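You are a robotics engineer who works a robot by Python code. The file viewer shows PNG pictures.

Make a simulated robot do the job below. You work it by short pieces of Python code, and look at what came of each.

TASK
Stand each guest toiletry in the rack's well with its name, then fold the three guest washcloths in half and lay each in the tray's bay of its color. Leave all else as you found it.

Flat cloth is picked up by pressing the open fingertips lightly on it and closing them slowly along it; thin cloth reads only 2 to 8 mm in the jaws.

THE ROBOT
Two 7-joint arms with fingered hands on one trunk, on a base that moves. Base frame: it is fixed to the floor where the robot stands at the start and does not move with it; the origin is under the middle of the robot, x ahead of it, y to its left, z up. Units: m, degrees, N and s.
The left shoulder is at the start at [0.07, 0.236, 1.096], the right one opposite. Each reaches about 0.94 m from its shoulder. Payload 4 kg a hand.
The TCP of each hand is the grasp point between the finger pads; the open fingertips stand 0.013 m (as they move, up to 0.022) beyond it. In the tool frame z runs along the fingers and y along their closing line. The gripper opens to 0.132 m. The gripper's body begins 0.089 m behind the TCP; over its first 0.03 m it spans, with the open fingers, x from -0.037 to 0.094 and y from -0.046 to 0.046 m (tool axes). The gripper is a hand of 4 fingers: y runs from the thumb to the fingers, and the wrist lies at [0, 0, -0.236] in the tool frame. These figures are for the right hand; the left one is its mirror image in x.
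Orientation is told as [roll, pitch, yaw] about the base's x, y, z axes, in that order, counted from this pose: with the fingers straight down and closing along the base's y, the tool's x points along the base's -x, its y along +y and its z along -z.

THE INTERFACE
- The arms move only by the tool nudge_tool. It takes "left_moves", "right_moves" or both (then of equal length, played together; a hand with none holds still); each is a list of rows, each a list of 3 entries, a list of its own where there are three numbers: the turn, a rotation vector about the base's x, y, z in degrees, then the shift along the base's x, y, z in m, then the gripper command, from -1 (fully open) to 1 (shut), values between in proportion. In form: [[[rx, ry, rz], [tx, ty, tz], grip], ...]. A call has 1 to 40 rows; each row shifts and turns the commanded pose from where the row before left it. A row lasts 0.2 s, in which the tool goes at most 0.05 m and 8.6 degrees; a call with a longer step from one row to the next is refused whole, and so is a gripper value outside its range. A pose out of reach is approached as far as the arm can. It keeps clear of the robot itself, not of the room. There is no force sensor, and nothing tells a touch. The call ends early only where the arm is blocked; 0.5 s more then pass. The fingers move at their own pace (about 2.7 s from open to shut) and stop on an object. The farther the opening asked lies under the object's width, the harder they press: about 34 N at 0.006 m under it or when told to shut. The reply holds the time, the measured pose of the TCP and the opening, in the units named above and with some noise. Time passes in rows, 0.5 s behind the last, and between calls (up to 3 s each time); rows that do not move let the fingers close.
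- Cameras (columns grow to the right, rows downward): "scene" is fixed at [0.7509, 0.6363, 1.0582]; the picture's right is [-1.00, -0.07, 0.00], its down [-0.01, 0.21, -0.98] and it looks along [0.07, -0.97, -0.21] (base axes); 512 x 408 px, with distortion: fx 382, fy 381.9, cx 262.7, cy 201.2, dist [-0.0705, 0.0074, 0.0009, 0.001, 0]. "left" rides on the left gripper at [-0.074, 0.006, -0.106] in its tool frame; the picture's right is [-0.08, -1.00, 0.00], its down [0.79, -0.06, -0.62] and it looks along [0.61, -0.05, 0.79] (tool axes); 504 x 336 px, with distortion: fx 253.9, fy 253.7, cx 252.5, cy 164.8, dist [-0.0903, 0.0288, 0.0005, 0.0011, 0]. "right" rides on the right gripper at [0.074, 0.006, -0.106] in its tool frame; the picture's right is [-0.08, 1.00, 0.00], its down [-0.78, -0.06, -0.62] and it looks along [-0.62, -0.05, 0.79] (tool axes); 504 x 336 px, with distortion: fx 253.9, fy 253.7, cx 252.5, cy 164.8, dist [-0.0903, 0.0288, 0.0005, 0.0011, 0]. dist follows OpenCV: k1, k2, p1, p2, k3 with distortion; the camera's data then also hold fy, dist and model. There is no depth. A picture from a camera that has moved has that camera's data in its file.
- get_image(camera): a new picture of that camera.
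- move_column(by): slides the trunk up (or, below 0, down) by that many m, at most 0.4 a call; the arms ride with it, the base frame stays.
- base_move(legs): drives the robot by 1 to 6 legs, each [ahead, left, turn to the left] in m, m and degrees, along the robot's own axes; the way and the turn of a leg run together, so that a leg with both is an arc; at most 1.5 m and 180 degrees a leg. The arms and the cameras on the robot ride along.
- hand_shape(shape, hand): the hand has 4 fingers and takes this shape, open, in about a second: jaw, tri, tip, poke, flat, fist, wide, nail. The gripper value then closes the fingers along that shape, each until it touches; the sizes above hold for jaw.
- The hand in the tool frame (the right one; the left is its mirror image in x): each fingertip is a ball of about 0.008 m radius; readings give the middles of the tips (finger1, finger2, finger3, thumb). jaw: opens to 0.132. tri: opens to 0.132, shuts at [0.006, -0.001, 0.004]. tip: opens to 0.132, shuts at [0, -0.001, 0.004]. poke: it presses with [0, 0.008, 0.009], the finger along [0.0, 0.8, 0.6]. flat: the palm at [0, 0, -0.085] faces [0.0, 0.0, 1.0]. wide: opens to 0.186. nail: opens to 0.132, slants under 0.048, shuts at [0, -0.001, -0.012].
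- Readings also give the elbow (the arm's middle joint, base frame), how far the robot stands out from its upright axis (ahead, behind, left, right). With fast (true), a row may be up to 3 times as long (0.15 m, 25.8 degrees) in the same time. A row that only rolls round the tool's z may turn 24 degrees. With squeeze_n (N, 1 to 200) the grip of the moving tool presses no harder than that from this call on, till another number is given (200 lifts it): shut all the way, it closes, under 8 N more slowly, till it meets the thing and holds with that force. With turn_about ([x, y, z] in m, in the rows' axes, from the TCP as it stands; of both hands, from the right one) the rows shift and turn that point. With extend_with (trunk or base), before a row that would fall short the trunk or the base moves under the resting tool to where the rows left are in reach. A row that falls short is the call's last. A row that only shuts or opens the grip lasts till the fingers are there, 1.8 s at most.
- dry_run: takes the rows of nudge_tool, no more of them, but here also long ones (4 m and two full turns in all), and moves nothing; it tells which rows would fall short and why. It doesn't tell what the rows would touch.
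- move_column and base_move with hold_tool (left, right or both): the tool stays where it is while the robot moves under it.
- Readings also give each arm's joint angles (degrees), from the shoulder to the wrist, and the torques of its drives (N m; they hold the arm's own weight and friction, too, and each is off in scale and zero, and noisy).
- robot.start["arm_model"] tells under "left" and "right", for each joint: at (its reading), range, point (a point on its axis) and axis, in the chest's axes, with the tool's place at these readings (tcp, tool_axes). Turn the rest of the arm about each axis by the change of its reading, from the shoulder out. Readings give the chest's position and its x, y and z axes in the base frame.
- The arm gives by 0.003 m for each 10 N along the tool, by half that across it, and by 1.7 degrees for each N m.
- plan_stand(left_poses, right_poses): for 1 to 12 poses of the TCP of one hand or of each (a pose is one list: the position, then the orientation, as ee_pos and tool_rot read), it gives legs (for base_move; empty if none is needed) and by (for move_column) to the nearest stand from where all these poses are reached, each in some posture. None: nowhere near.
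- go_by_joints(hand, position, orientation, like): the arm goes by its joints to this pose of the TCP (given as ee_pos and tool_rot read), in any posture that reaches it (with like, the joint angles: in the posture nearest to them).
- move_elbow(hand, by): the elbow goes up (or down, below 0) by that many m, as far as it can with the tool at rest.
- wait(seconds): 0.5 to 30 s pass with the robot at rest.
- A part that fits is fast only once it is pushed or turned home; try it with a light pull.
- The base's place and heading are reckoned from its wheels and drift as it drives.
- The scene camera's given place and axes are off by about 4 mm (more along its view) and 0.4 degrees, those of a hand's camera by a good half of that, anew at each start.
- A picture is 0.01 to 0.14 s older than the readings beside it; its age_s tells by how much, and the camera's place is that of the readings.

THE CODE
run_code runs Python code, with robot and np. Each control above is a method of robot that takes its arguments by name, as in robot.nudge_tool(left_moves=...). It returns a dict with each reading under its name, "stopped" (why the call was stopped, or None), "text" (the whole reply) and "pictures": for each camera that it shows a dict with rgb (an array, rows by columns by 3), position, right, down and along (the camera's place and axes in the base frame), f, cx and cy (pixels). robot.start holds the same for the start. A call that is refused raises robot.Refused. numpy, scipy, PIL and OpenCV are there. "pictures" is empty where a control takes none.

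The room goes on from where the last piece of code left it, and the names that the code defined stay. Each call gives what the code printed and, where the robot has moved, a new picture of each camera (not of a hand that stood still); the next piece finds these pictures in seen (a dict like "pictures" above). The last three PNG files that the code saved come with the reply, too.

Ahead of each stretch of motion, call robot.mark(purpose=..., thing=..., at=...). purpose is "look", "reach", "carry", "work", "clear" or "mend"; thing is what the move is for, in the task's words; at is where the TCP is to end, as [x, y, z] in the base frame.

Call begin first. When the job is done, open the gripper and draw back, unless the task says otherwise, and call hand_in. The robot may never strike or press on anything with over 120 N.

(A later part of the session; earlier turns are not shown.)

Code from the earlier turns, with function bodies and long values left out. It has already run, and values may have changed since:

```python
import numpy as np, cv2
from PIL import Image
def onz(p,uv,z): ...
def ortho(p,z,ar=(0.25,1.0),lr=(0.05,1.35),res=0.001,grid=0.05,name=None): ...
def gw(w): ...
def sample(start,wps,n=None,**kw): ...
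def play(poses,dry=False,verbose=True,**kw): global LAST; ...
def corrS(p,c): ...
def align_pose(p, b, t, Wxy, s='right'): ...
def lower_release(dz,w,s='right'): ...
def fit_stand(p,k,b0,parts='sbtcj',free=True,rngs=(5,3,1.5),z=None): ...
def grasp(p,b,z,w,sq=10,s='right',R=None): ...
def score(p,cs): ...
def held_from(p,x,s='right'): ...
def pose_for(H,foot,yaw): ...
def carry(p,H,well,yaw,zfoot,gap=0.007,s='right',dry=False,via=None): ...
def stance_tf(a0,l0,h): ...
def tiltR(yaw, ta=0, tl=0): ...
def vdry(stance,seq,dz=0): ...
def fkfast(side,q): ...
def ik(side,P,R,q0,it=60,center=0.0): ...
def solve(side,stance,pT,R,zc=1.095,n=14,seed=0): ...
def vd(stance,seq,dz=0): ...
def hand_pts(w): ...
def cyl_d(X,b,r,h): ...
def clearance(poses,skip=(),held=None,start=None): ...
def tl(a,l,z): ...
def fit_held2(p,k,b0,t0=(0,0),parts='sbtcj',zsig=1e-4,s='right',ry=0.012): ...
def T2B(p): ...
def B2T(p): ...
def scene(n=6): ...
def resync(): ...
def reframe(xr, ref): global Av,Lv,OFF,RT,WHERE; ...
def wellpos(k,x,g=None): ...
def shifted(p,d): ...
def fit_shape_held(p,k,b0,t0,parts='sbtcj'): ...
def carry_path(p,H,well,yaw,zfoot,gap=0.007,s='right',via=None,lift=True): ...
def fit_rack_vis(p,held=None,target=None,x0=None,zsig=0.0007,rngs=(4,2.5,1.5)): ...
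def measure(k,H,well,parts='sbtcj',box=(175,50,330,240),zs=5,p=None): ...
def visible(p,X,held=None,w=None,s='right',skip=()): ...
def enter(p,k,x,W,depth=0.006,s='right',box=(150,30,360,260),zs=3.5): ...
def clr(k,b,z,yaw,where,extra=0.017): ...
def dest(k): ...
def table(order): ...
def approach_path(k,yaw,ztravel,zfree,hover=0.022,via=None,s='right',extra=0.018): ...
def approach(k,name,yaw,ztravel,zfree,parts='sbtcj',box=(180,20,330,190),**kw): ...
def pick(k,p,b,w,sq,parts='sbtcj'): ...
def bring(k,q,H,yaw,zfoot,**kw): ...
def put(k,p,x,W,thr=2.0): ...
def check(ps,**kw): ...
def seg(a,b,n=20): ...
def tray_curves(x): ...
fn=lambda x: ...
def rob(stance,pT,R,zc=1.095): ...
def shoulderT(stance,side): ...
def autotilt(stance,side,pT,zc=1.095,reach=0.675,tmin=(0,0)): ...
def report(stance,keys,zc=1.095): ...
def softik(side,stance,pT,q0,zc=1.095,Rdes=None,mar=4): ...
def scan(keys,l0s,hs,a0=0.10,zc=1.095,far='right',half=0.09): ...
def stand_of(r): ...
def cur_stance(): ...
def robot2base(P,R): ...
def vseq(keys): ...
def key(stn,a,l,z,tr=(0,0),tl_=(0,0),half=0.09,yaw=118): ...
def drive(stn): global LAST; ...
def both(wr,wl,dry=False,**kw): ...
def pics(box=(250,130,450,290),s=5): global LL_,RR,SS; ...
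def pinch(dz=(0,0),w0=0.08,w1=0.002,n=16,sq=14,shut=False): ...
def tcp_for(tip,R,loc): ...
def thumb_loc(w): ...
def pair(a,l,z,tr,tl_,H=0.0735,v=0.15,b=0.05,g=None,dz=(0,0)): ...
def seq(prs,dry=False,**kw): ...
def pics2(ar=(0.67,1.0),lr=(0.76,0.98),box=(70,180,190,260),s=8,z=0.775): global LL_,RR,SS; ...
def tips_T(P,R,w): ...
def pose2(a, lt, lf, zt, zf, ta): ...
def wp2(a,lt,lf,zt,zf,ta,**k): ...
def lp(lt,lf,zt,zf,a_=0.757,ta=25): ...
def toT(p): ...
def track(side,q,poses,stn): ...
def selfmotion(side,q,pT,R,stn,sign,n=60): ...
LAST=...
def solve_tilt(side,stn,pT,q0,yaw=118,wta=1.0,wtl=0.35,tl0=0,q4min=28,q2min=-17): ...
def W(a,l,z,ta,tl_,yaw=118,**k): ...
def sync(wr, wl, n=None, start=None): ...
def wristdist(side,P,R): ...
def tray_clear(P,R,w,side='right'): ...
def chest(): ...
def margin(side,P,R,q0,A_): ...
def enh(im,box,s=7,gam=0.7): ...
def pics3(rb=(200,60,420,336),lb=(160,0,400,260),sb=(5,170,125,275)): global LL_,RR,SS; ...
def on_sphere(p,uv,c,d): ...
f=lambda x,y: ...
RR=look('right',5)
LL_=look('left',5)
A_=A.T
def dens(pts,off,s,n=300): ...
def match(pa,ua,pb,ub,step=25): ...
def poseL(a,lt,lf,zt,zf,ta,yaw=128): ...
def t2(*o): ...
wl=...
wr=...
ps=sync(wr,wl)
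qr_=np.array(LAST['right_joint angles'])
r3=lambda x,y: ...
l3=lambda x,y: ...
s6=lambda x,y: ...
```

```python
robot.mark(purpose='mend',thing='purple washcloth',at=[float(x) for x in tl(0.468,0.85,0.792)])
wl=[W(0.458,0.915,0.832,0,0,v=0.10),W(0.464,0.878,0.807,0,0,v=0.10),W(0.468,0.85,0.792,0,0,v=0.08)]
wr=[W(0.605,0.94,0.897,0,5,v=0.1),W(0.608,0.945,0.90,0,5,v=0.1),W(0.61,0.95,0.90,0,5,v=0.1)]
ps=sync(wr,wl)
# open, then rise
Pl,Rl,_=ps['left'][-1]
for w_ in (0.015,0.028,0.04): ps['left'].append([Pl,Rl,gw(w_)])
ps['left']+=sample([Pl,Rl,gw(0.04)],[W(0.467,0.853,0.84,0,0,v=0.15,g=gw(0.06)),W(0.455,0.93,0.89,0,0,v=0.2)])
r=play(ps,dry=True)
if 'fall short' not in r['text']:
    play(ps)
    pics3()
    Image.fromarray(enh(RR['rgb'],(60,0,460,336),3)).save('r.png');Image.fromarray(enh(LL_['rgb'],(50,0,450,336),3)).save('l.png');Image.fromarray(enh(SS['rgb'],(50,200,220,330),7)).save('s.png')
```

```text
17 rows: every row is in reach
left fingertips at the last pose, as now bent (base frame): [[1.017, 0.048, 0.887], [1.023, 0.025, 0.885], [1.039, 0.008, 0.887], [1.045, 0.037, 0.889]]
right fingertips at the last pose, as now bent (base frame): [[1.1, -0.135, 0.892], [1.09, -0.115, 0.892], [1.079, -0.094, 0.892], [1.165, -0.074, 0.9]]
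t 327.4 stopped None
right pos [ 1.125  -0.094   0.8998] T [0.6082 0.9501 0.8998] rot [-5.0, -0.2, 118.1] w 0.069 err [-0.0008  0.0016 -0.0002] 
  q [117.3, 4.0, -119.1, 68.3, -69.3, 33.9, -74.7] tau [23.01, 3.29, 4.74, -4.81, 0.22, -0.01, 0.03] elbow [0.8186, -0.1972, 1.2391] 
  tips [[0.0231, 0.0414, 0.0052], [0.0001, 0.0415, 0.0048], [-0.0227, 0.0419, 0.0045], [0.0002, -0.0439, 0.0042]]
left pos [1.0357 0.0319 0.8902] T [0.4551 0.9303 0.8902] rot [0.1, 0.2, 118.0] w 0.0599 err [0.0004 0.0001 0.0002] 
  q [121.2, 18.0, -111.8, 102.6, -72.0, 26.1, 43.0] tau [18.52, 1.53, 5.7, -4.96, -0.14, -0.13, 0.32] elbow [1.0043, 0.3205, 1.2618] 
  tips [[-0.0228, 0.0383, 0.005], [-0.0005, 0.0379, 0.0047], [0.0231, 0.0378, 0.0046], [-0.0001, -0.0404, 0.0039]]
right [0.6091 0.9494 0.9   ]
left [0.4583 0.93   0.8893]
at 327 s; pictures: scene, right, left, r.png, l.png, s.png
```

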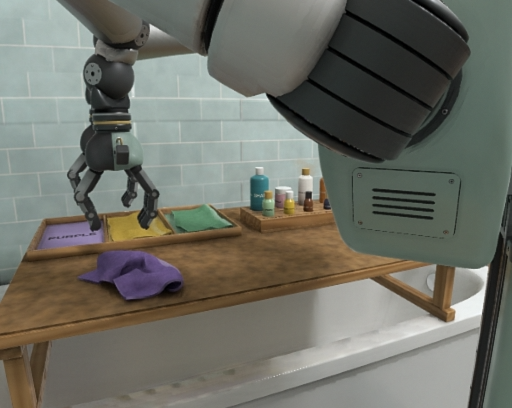

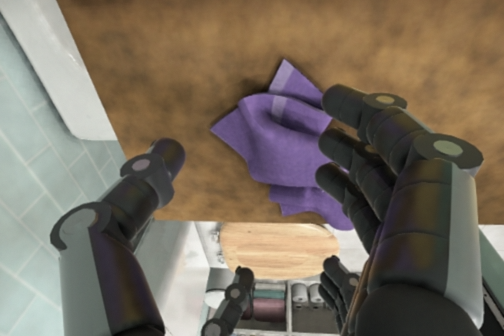

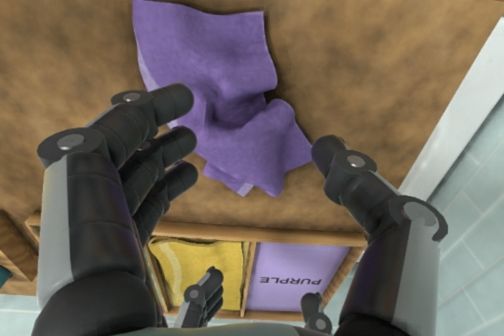

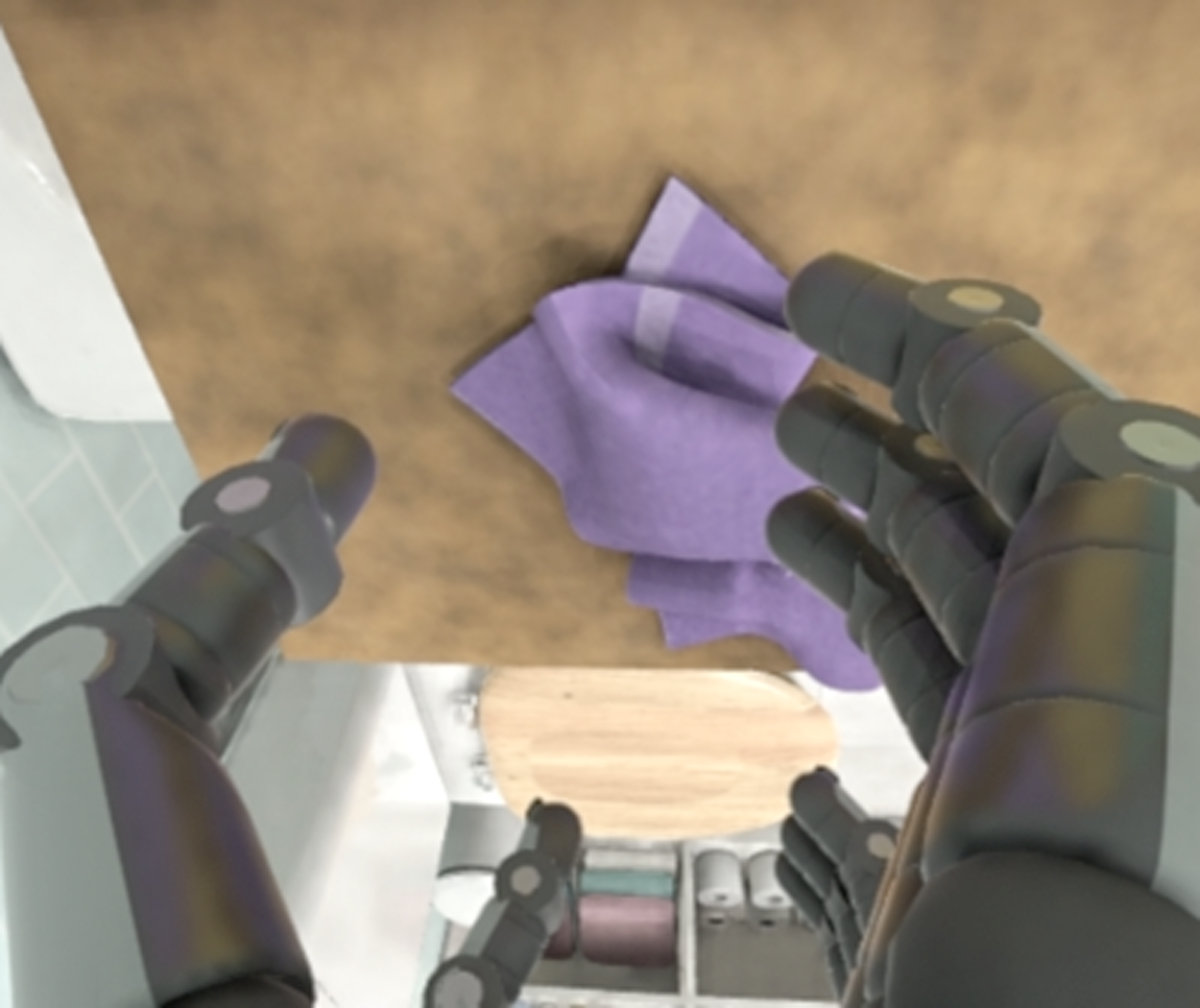

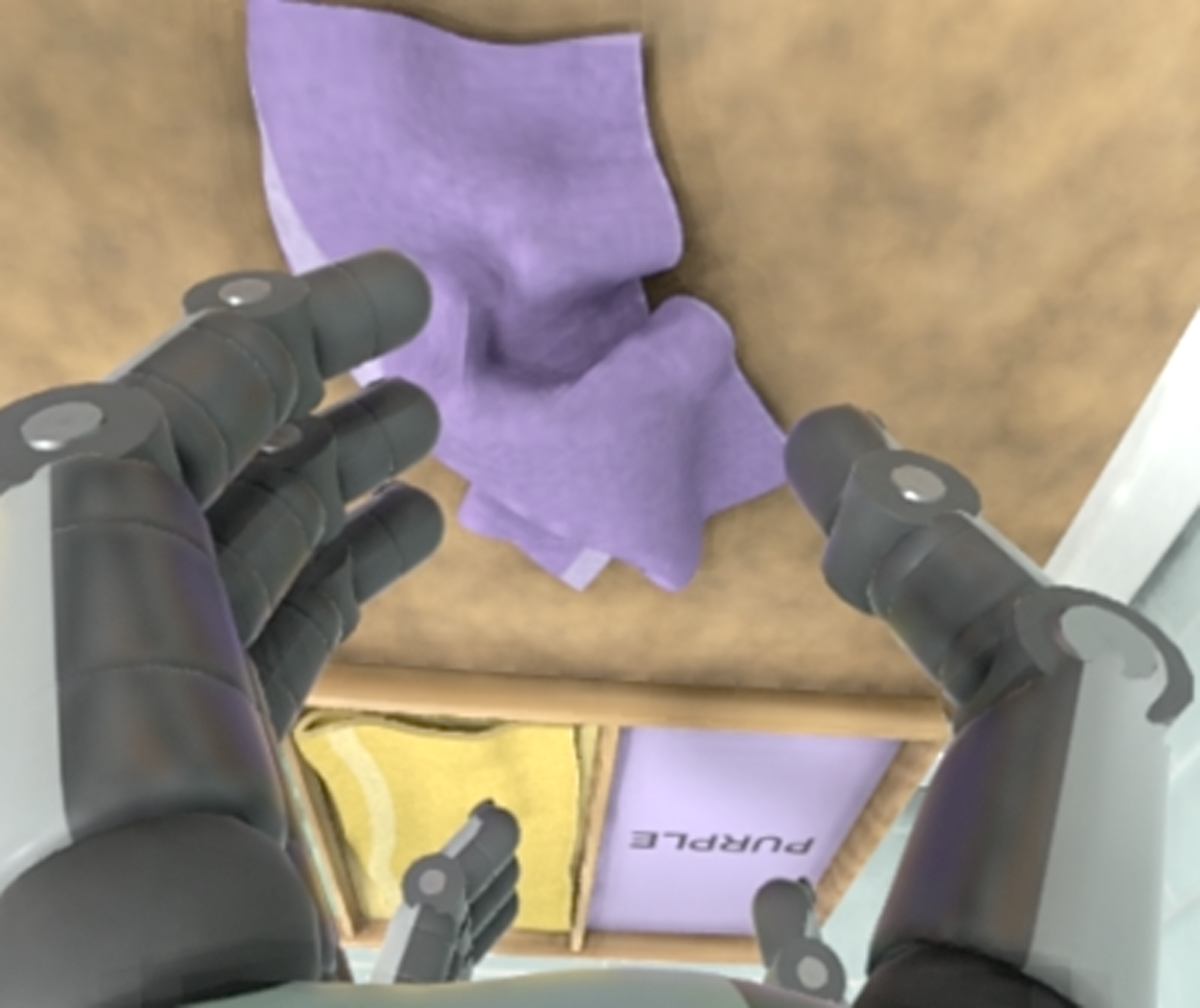

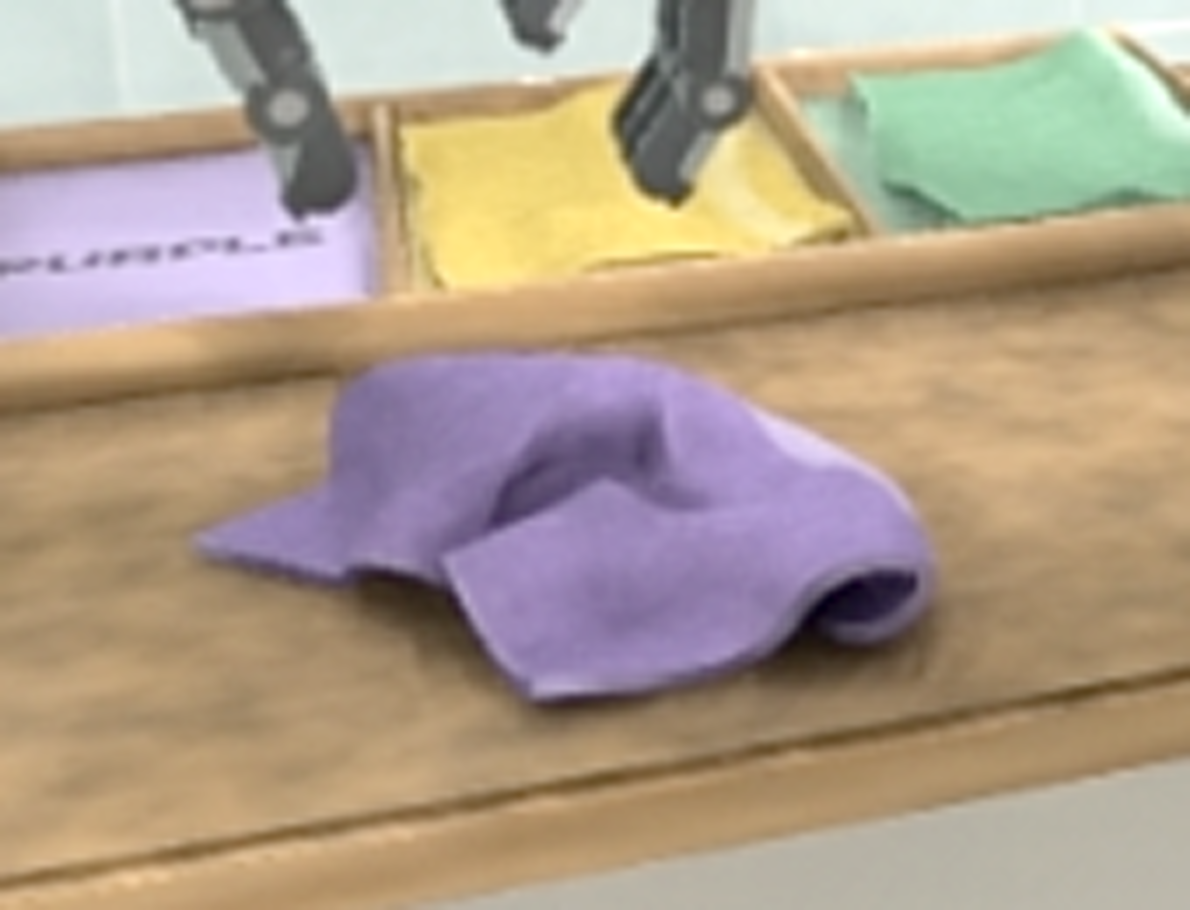

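```python
R26,L26,S26=RR,LL_,SS
r3=lambda x,y:np.array([x,y])/3+[60,0]-0.33
l3=lambda x,y:np.array([x,y])/3+[50,0]-0.33
s7=lambda x,y:np.array([x,y])/7+[50,200]-0.43
print('far L corner',t2((RR,r3(450,388)),(SS,s7(190,545))),B2T(onz(RR,r3(450,388),0.765)))
print('near L corner',t2((RR,r3(668,648)),(LL_,l3(641,33))),t2((LL_,l3(641,33)),(SS,s7(530,700))))
print('hem wave 1',t2((RR,r3(628,598)),(LL_,l3(682,250))),t2((LL_,l3(682,250)),(SS,s7(440,555))))
print('hem wave 2',t2((RR,r3(578,537)),(LL_,l3(700,298))))
print('far edge lobe',t2((RR,r3(540,305)),(LL_,l3(682,590))))
print('R far corner',t2((RR,r3(673,175)),(LL_,l3(582,590))))
a=ortho(RR,0.768,(0.36,0.66),(0.78,1.06),0.0004,0.025); b=ortho(LL_,0.768,(0.36,0.66),(0.78,1.06),0.0004,0.025)
Image.fromarray(np.hstack([a,b])).save('o.png')
```

```text
far L corner (array([0.545, 1.012, 0.764]), [array([-0.2,  0. ]), array([0.3, 0.1])]) [0.5451 1.0117 0.765 ]
near L corner (array([0.408, 0.934, 0.771]), [array([-0.8,  0. ]), array([-0.5, -0. ])]) (array([0.408, 0.934, 0.768]), [array([-0.1, -0. ]), array([-0.3,  0. ])])
hem wave 1 (array([0.459, 0.95 , 0.788]), [array([-0.8,  0.1]), array([-0.5, -0.1])]) (array([0.459, 0.95 , 0.786]), [array([-0.2, -0. ]), array([-0.3, -0. ])])
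hem wave 2 (array([0.479, 0.963, 0.773]), [array([ 4.6, -0.6]), array([3.6, 0.4])])
far edge lobe (array([0.588, 0.969, 0.791]), [array([ 1.2, -0.2]), array([1.5, 0.2])])
R far corner (array([0.617, 0.93 , 0.766]), [array([-0.1,  0. ]), array([-0.1, -0. ])])
at 327 s; pictures: o.png
```

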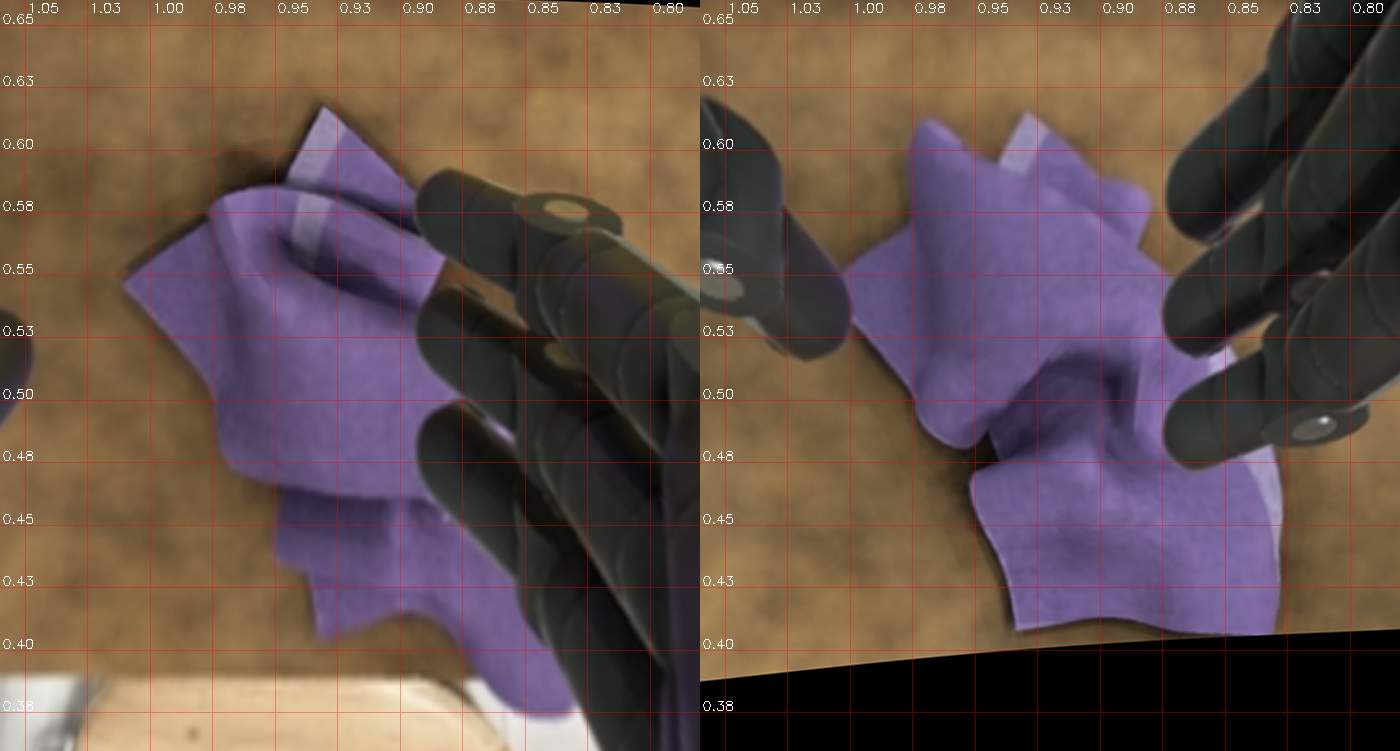

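```python
def fpose(a,l,z,ta,tl_,w=0.06,yaw=118):
    R=tiltR(yaw,ta,tl_); P=tl(a,l,z)-R@np.array([-0.023,w/2+0.008,0.005]); return P,R
def fw(a,l,z,ta,tl_,w=0.06,yaw=118,**k):
    P,R=fpose(a,l,z,ta,tl_,w,yaw); return dict(p=P,R=R,g=gw(w),**k)
qr_=np.array(LAST['right_joint angles']); ql=np.array(LAST['left_joint angles'])
for args in ((0.543,0.995,0.80,9,12),(0.543,0.995,0.7685,9,12),(0.60,1.045,0.7685,9,18),(0.635,1.085,0.7685,10,24),(0.635,1.085,0.83,10,24)):
    P,R=fpose(*args); print('R',B2T(P),margin('right',P,R,qr_,A_),tray_clear(P,R,0.06),B2T(P-0.15*R[:,2]))
for args in ((0.422,0.924,0.7685,10,8),(0.421,1.02,0.7685,10,8),(0.42,1.085,0.7685,10,8)):
    P,R=fpose(*args); print('L',B2T(P),margin('left',P,R,ql,A_),tray_clear(P,R,0.06,'left'),B2T(P-0.15*R[:,2]))
wr=[fw(0.547,0.992,0.82,9,12,v=0.15),fw(0.543,0.995,0.785,9,12,v=0.08),fw(0.543,0.995,0.7685,9,12,v=0.04)]
wl=[fw(0.421,0.921,0.82,10,8,v=0.15),fw(0.421,0.923,0.785,10,8,v=0.08),fw(0.421,0.923,0.7685,10,8,v=0.04)]
ps=sync(wr,wl); r=play(ps,dry=True)
```

```text
R [0.5643 1.0308 0.8162] (array([ 109.,   -6., -120.,   66.,  -59.,   17.,  -63.]), 0.0) (0.0235, 0.0372) [0.5414 1.     0.9612]
R [0.5643 1.0308 0.7847] (array([ 105.,   -6., -121.,   65.,  -58.,   14.,  -64.]), 0.0) (-0.008, 0.0192) [0.5414 1.     0.9297]
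R [0.6211 1.0791 0.7882] (array([ 101.,   -9., -123.,   47.,  -53.,   18.,  -74.]), 0.0) (-0.008, 0.0024) [0.5988 1.0333 0.9293]
R [0.6556 1.117  0.7919] (array([  95.,  -14., -123.,   29.,  -50.,   21.,  -82.]), 0.0) (-0.008, -0.0095) [0.6318 1.0568 0.9272]
R [0.6556 1.117  0.8534] (array([ 102.,  -13., -125.,   34.,  -51.,   26.,  -78.]), 0.0) (0.0535, 0.0411) [0.6318 1.0568 0.9887]
L [0.4433 0.9607 0.7825] (array([ 113.,   22., -120.,  113.,  -62.,   -1.,   49.]), 0.0) (-0.008, 0.0105) [0.4175 0.9401 0.9289]
L [0.4423 1.0567 0.7825] (array([ 112.,   30., -122.,  104.,  -61.,    1.,   32.]), 0.0) (-0.008, 0.0001) [0.4165 1.0361 0.9289]
L [0.4413 1.1217 0.7825] (array([ 110.,   34., -123.,   95.,  -61.,    4.,   21.]), 0.0) (-0.008, 0.0115) [0.4155 1.1011 0.9289]
10 rows: every row is in reach
left fingertips at the last pose, as now bent (base frame): [[1.012, 0.058, 0.769], [1.023, 0.038, 0.773], [1.033, 0.018, 0.777], [1.09, 0.075, 0.784]]
right fingertips at the last pose, as now bent (base frame): [[1.152, -0.057, 0.775], [1.141, -0.037, 0.772], [1.131, -0.017, 0.768], [1.215, 0.004, 0.79]]
at 327 s; pictures: scene
```

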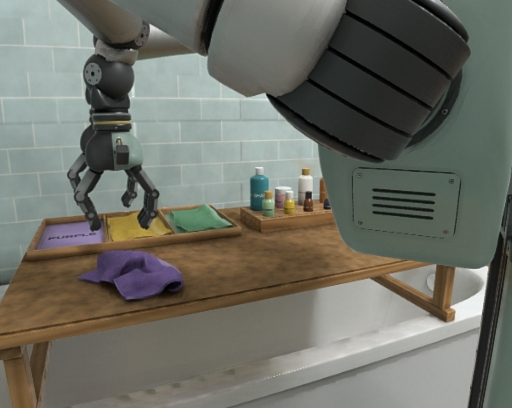

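```python
robot.mark(purpose='mend',thing='purple washcloth',at=[float(x) for x in fpose(0.60,1.05,0.7685,9,18)[0]])
wr2=[fw(0.572,1.02,0.7685,9,15,v=0.06),fw(0.60,1.05,0.7685,9,18,v=0.06)]
wl2=[fw(0.417,0.972,0.7685,10,8,v=0.06),fw(0.413,1.022,0.7685,10,8,v=0.06)]
st={s:ps[s][-1] for s in ps}
p2=sync(wr2,wl2,start=st)
allp={s:ps[s]+[ps[s][-1]]+p2[s] for s in ps}
r=play(allp,dry=True)
if 'fall short' not in r['text']:
    play(allp)
    pics3()
    Image.fromarray(enh(RR['rgb'],(104,0,504,336),3)).save('r.png');Image.fromarray(enh(LL_['rgb'],(0,0,400,336),3)).save('l.png');Image.fromarray(enh(SS['rgb'],(20,200,190,330),7)).save('s.png')
```

```text
20 rows: every row is in reach
left fingertips at the last pose, as now bent (base frame): [[1.096, 0.112, 0.769], [1.106, 0.092, 0.773], [1.116, 0.071, 0.777], [1.174, 0.129, 0.784]]
right fingertips at the last pose, as now bent (base frame): [[1.227, -0.082, 0.774], [1.216, -0.062, 0.771], [1.206, -0.041, 0.768], [1.287, -0.021, 0.798]]
t 332.1 stopped None
right pos [ 1.248  -0.0415  0.7904] T [0.6196 1.0833 0.7904] rot [-17.6, 8.2, 116.8] w 0.0596 err [-0.0014  0.001   0.0022] 
  q [100.7, -11.2, -124.8, 44.7, -52.8, 21.1, -73.3] tau [23.47, 3.67, 2.78, -5.07, 0.89, -0.93, 0.03] elbow [0.8674, -0.1225, 1.1405] 
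  tips [[0.0228, 0.0378, 0.0047], [-0.0008, 0.0376, 0.0054], [-0.0231, 0.0366, 0.0053], [-0.0001, -0.0404, 0.0032]]
left pos [1.137  0.1085 0.7846] T [0.435  1.0557 0.7846] rot [-6.8, 10.0, 117.5] w 0.0609 err [-0.0023 -0.002   0.0021] 
  q [113.1, 32.0, -123.3, 105.8, -60.0, 2.2, 31.7] tau [15.26, 0.55, 1.48, -5.13, -1.17, -1.59, 0.1] elbow [1.0272, 0.3951, 1.2026] 
  tips [[-0.0222, 0.04, 0.0049], [-0.0005, 0.0379, 0.0047], [0.0234, 0.0385, 0.0069], [-0.0001, -0.0404, 0.0039]]
right [0.6217 1.0828 0.7897]
left [0.4356 1.0556 0.7855]
at 332 s; pictures: scene, right, left, r.png, l.png, s.png
```

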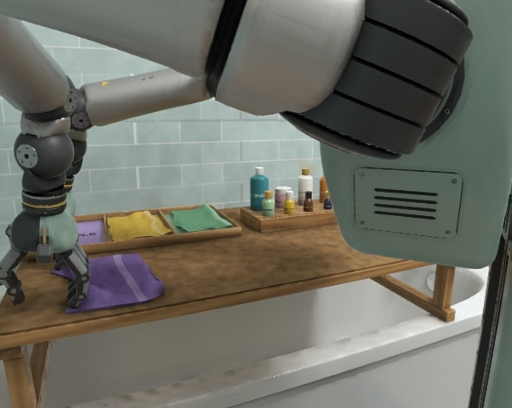

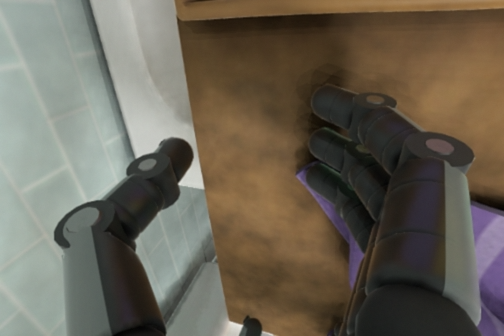

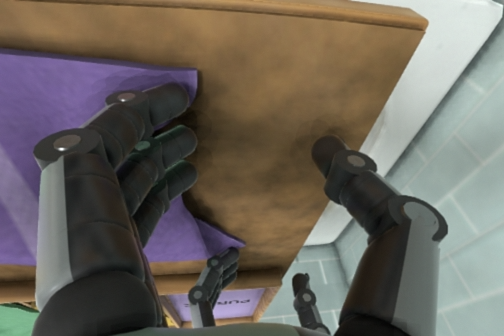

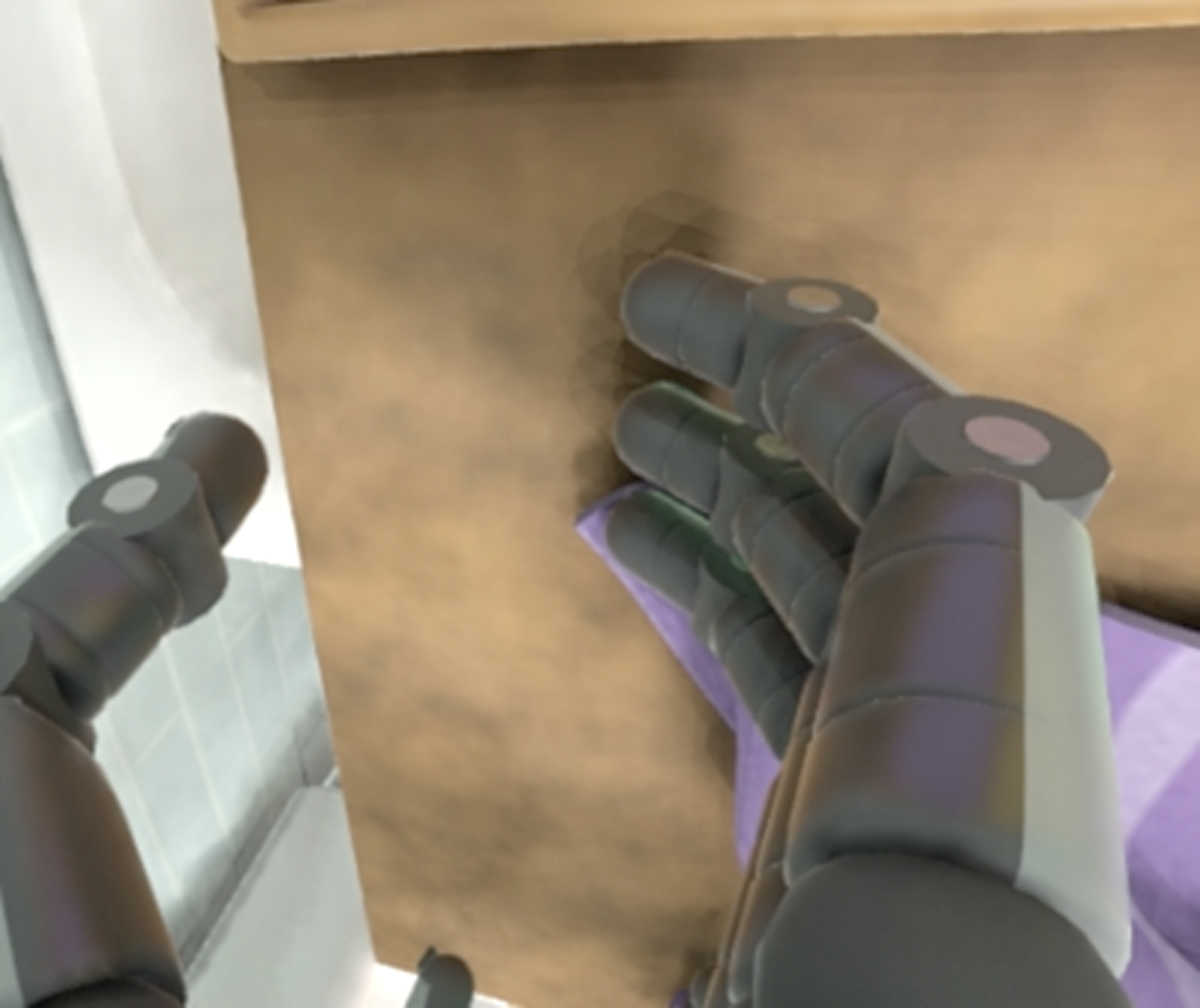

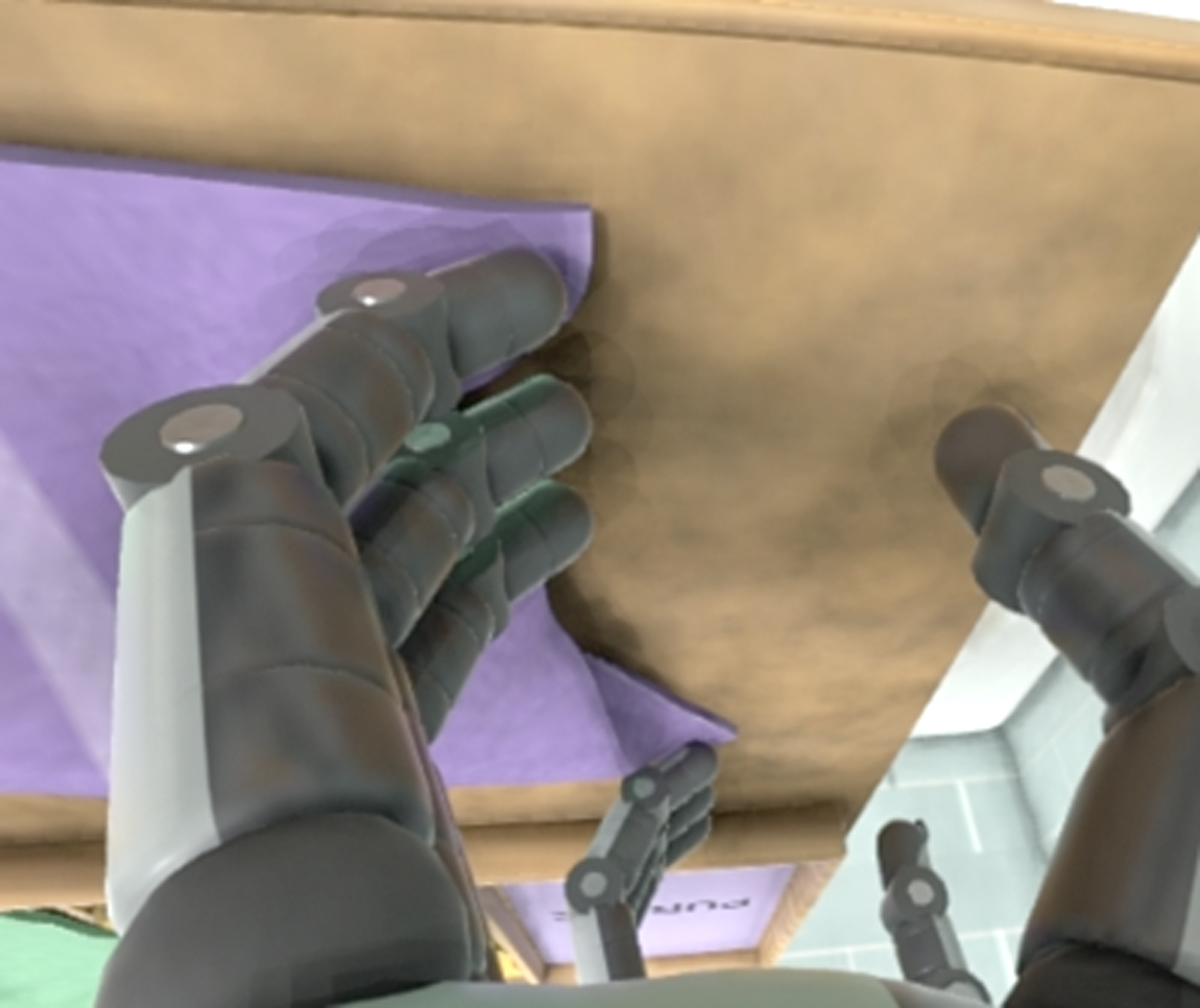

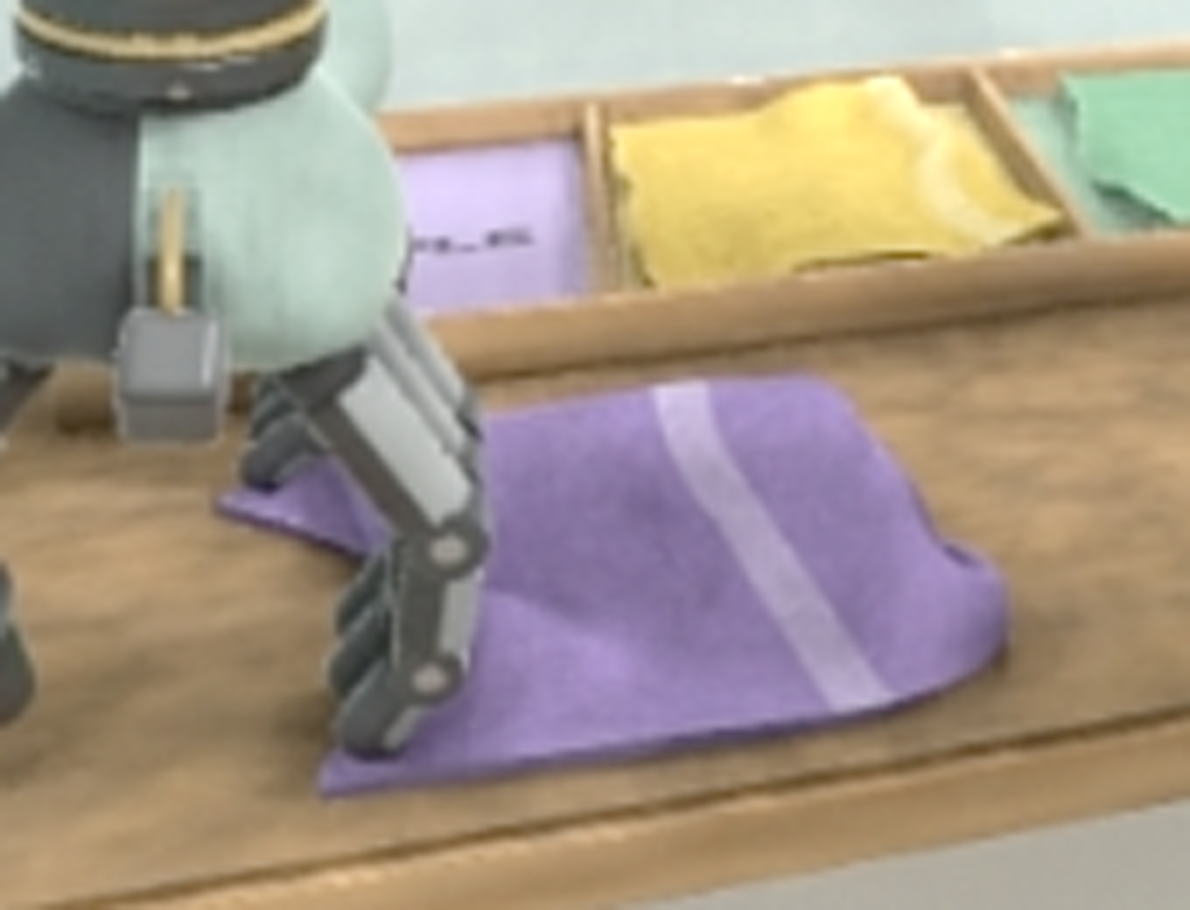

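```python
R27,L27,S27=RR,LL_,SS
a=ortho(SS,0.768,(0.36,0.70),(0.76,1.14),0.0006,0.025); b=ortho(LL_,0.768,(0.36,0.70),(0.76,1.14),0.0006,0.025); c=ortho(RR,0.768,(0.36,0.70),(0.76,1.14),0.0006,0.025)
Image.fromarray(np.hstack([a,b,c])).save('o.png')
Image.fromarray(enh(SS['rgb'],(110,240,180,320),12)).save('s.png')
```

```text
at 332 s; pictures: o.png, s.png
```

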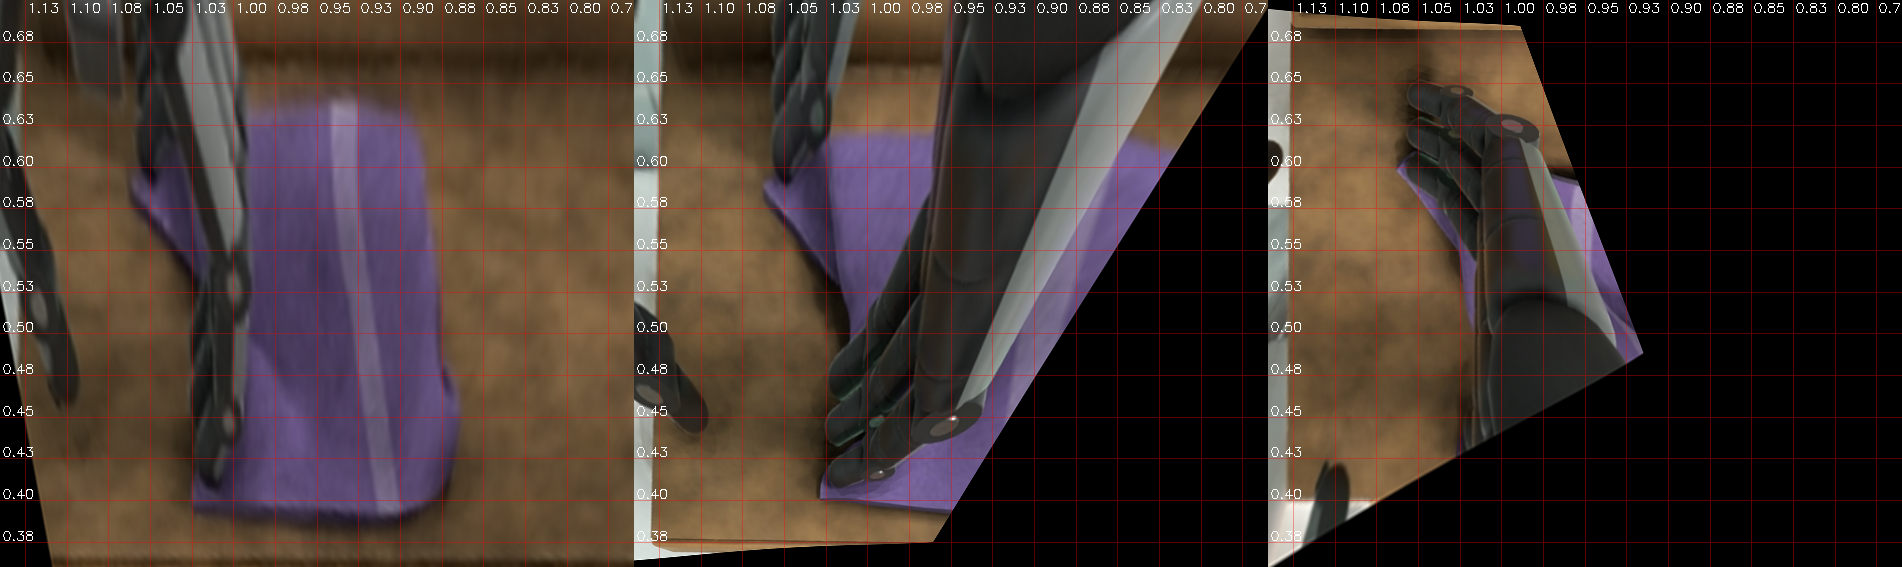

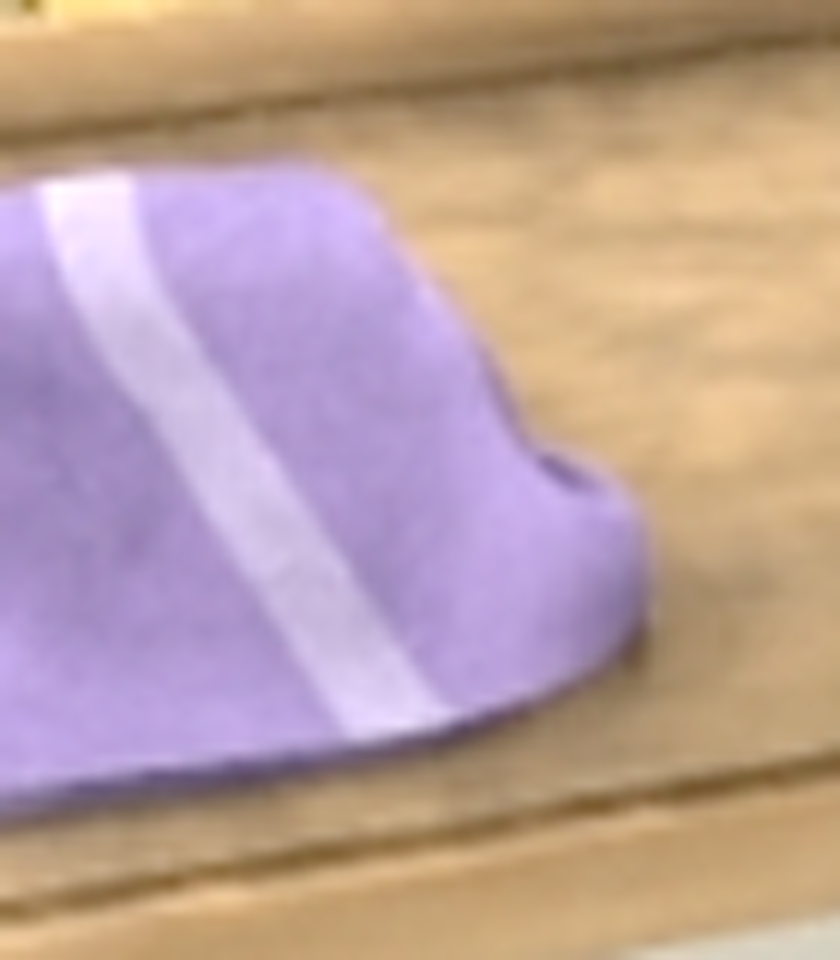

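```python
wr2=[fw(0.608,1.08,0.7685,9,23,v=0.06),fw(0.614,1.108,0.769,10,28,v=0.06)]
wl2=[fw(0.411,1.062,0.769,10,8,v=0.06),fw(0.409,1.102,0.769,10,8,v=0.06)]
ps=sync(wr2,wl2)
qr_=np.array(LAST['right_joint angles'])
print(margin('right',ps['right'][-1][0],ps['right'][-1][1],qr_,A_),margin('right',ps['right'][-1][0]+[0,0,0.03],ps['right'][-1][1],qr_,A_)); print(tips_T(*ps['right'][-1][:2],0.06))
robot.mark(purpose='mend',thing='purple washcloth',at=[float(x) for x in ps['right'][-1][0]])
r=play(ps,dry=True)
if 'fall short' not in r['text']:
    play(ps)
    pics3()
    Image.fromarray(enh(RR['rgb'],(104,0,504,336),2)).save('r.png');Image.fromarray(ortho(SS,0.768,(0.36,0.70),(0.76,1.14),0.0005,0.025)).save('l.png');Image.fromarray(enh(SS['rgb'],(0,210,170,340),7)).save('s.png')
```

```text
(array([  96.,  -13., -124.,   36.,  -44.,   18.,  -75.]), 0.0) (array([ 100.,  -12., -124.,   38.,  -45.,   20.,  -74.]), 0.0)
[[0.6594 1.1062 0.7761]
 [0.6367 1.1071 0.7725]
 [0.614  1.108  0.769 ]
 [0.6335 1.1756 0.8098]]
8 rows: every row is in reach
left fingertips at the last pose, as now bent (base frame): [[1.163, 0.152, 0.769], [1.175, 0.133, 0.773], [1.185, 0.112, 0.776], [1.242, 0.17, 0.785]]
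right fingertips at the last pose, as now bent (base frame): [[1.287, -0.065, 0.776], [1.277, -0.045, 0.773], [1.268, -0.024, 0.77], [1.336, -0.01, 0.811]]
t 335.0 stopped None
right pos [ 1.3051 -0.0269  0.7958] T [0.6335 1.1406 0.7958] rot [-27.9, 8.8, 115.8] w 0.0596 err [0.0015 0.0019 0.0013] 
  q [96.8, -13.2, -124.5, 36.5, -43.6, 18.7, -74.3] tau [24.4, 2.71, 2.74, -4.72, 0.65, -0.24, 0.04] elbow [0.8733, -0.1109, 1.1173] 
  tips [[0.0228, 0.0378, 0.0047], [-0.0008, 0.0376, 0.0054], [-0.0231, 0.0366, 0.0053], [-0.0001, -0.0404, 0.0032]]
left pos [1.2048 0.1512 0.7851] T [0.4292 1.1357 0.7851] rot [-7.4, 10.2, 117.5] w 0.0599 err [-0.0032 -0.0004  0.0021] 
  q [112.8, 36.1, -125.9, 96.2, -58.8, 5.4, 19.0] tau [17.69, -0.82, 3.84, -3.79, -0.19, -0.89, 0.27] elbow [1.0271, 0.4248, 1.1929] 
  tips [[-0.0236, 0.0359, 0.0044], [-0.0005, 0.0379, 0.0047], [0.0234, 0.0385, 0.0069], [-0.0001, -0.0404, 0.0039]]
right [0.6341 1.1401 0.7954]
left [0.4312 1.1367 0.7854]
at 335 s; pictures: scene, right, left, r.png, l.png, s.png
```

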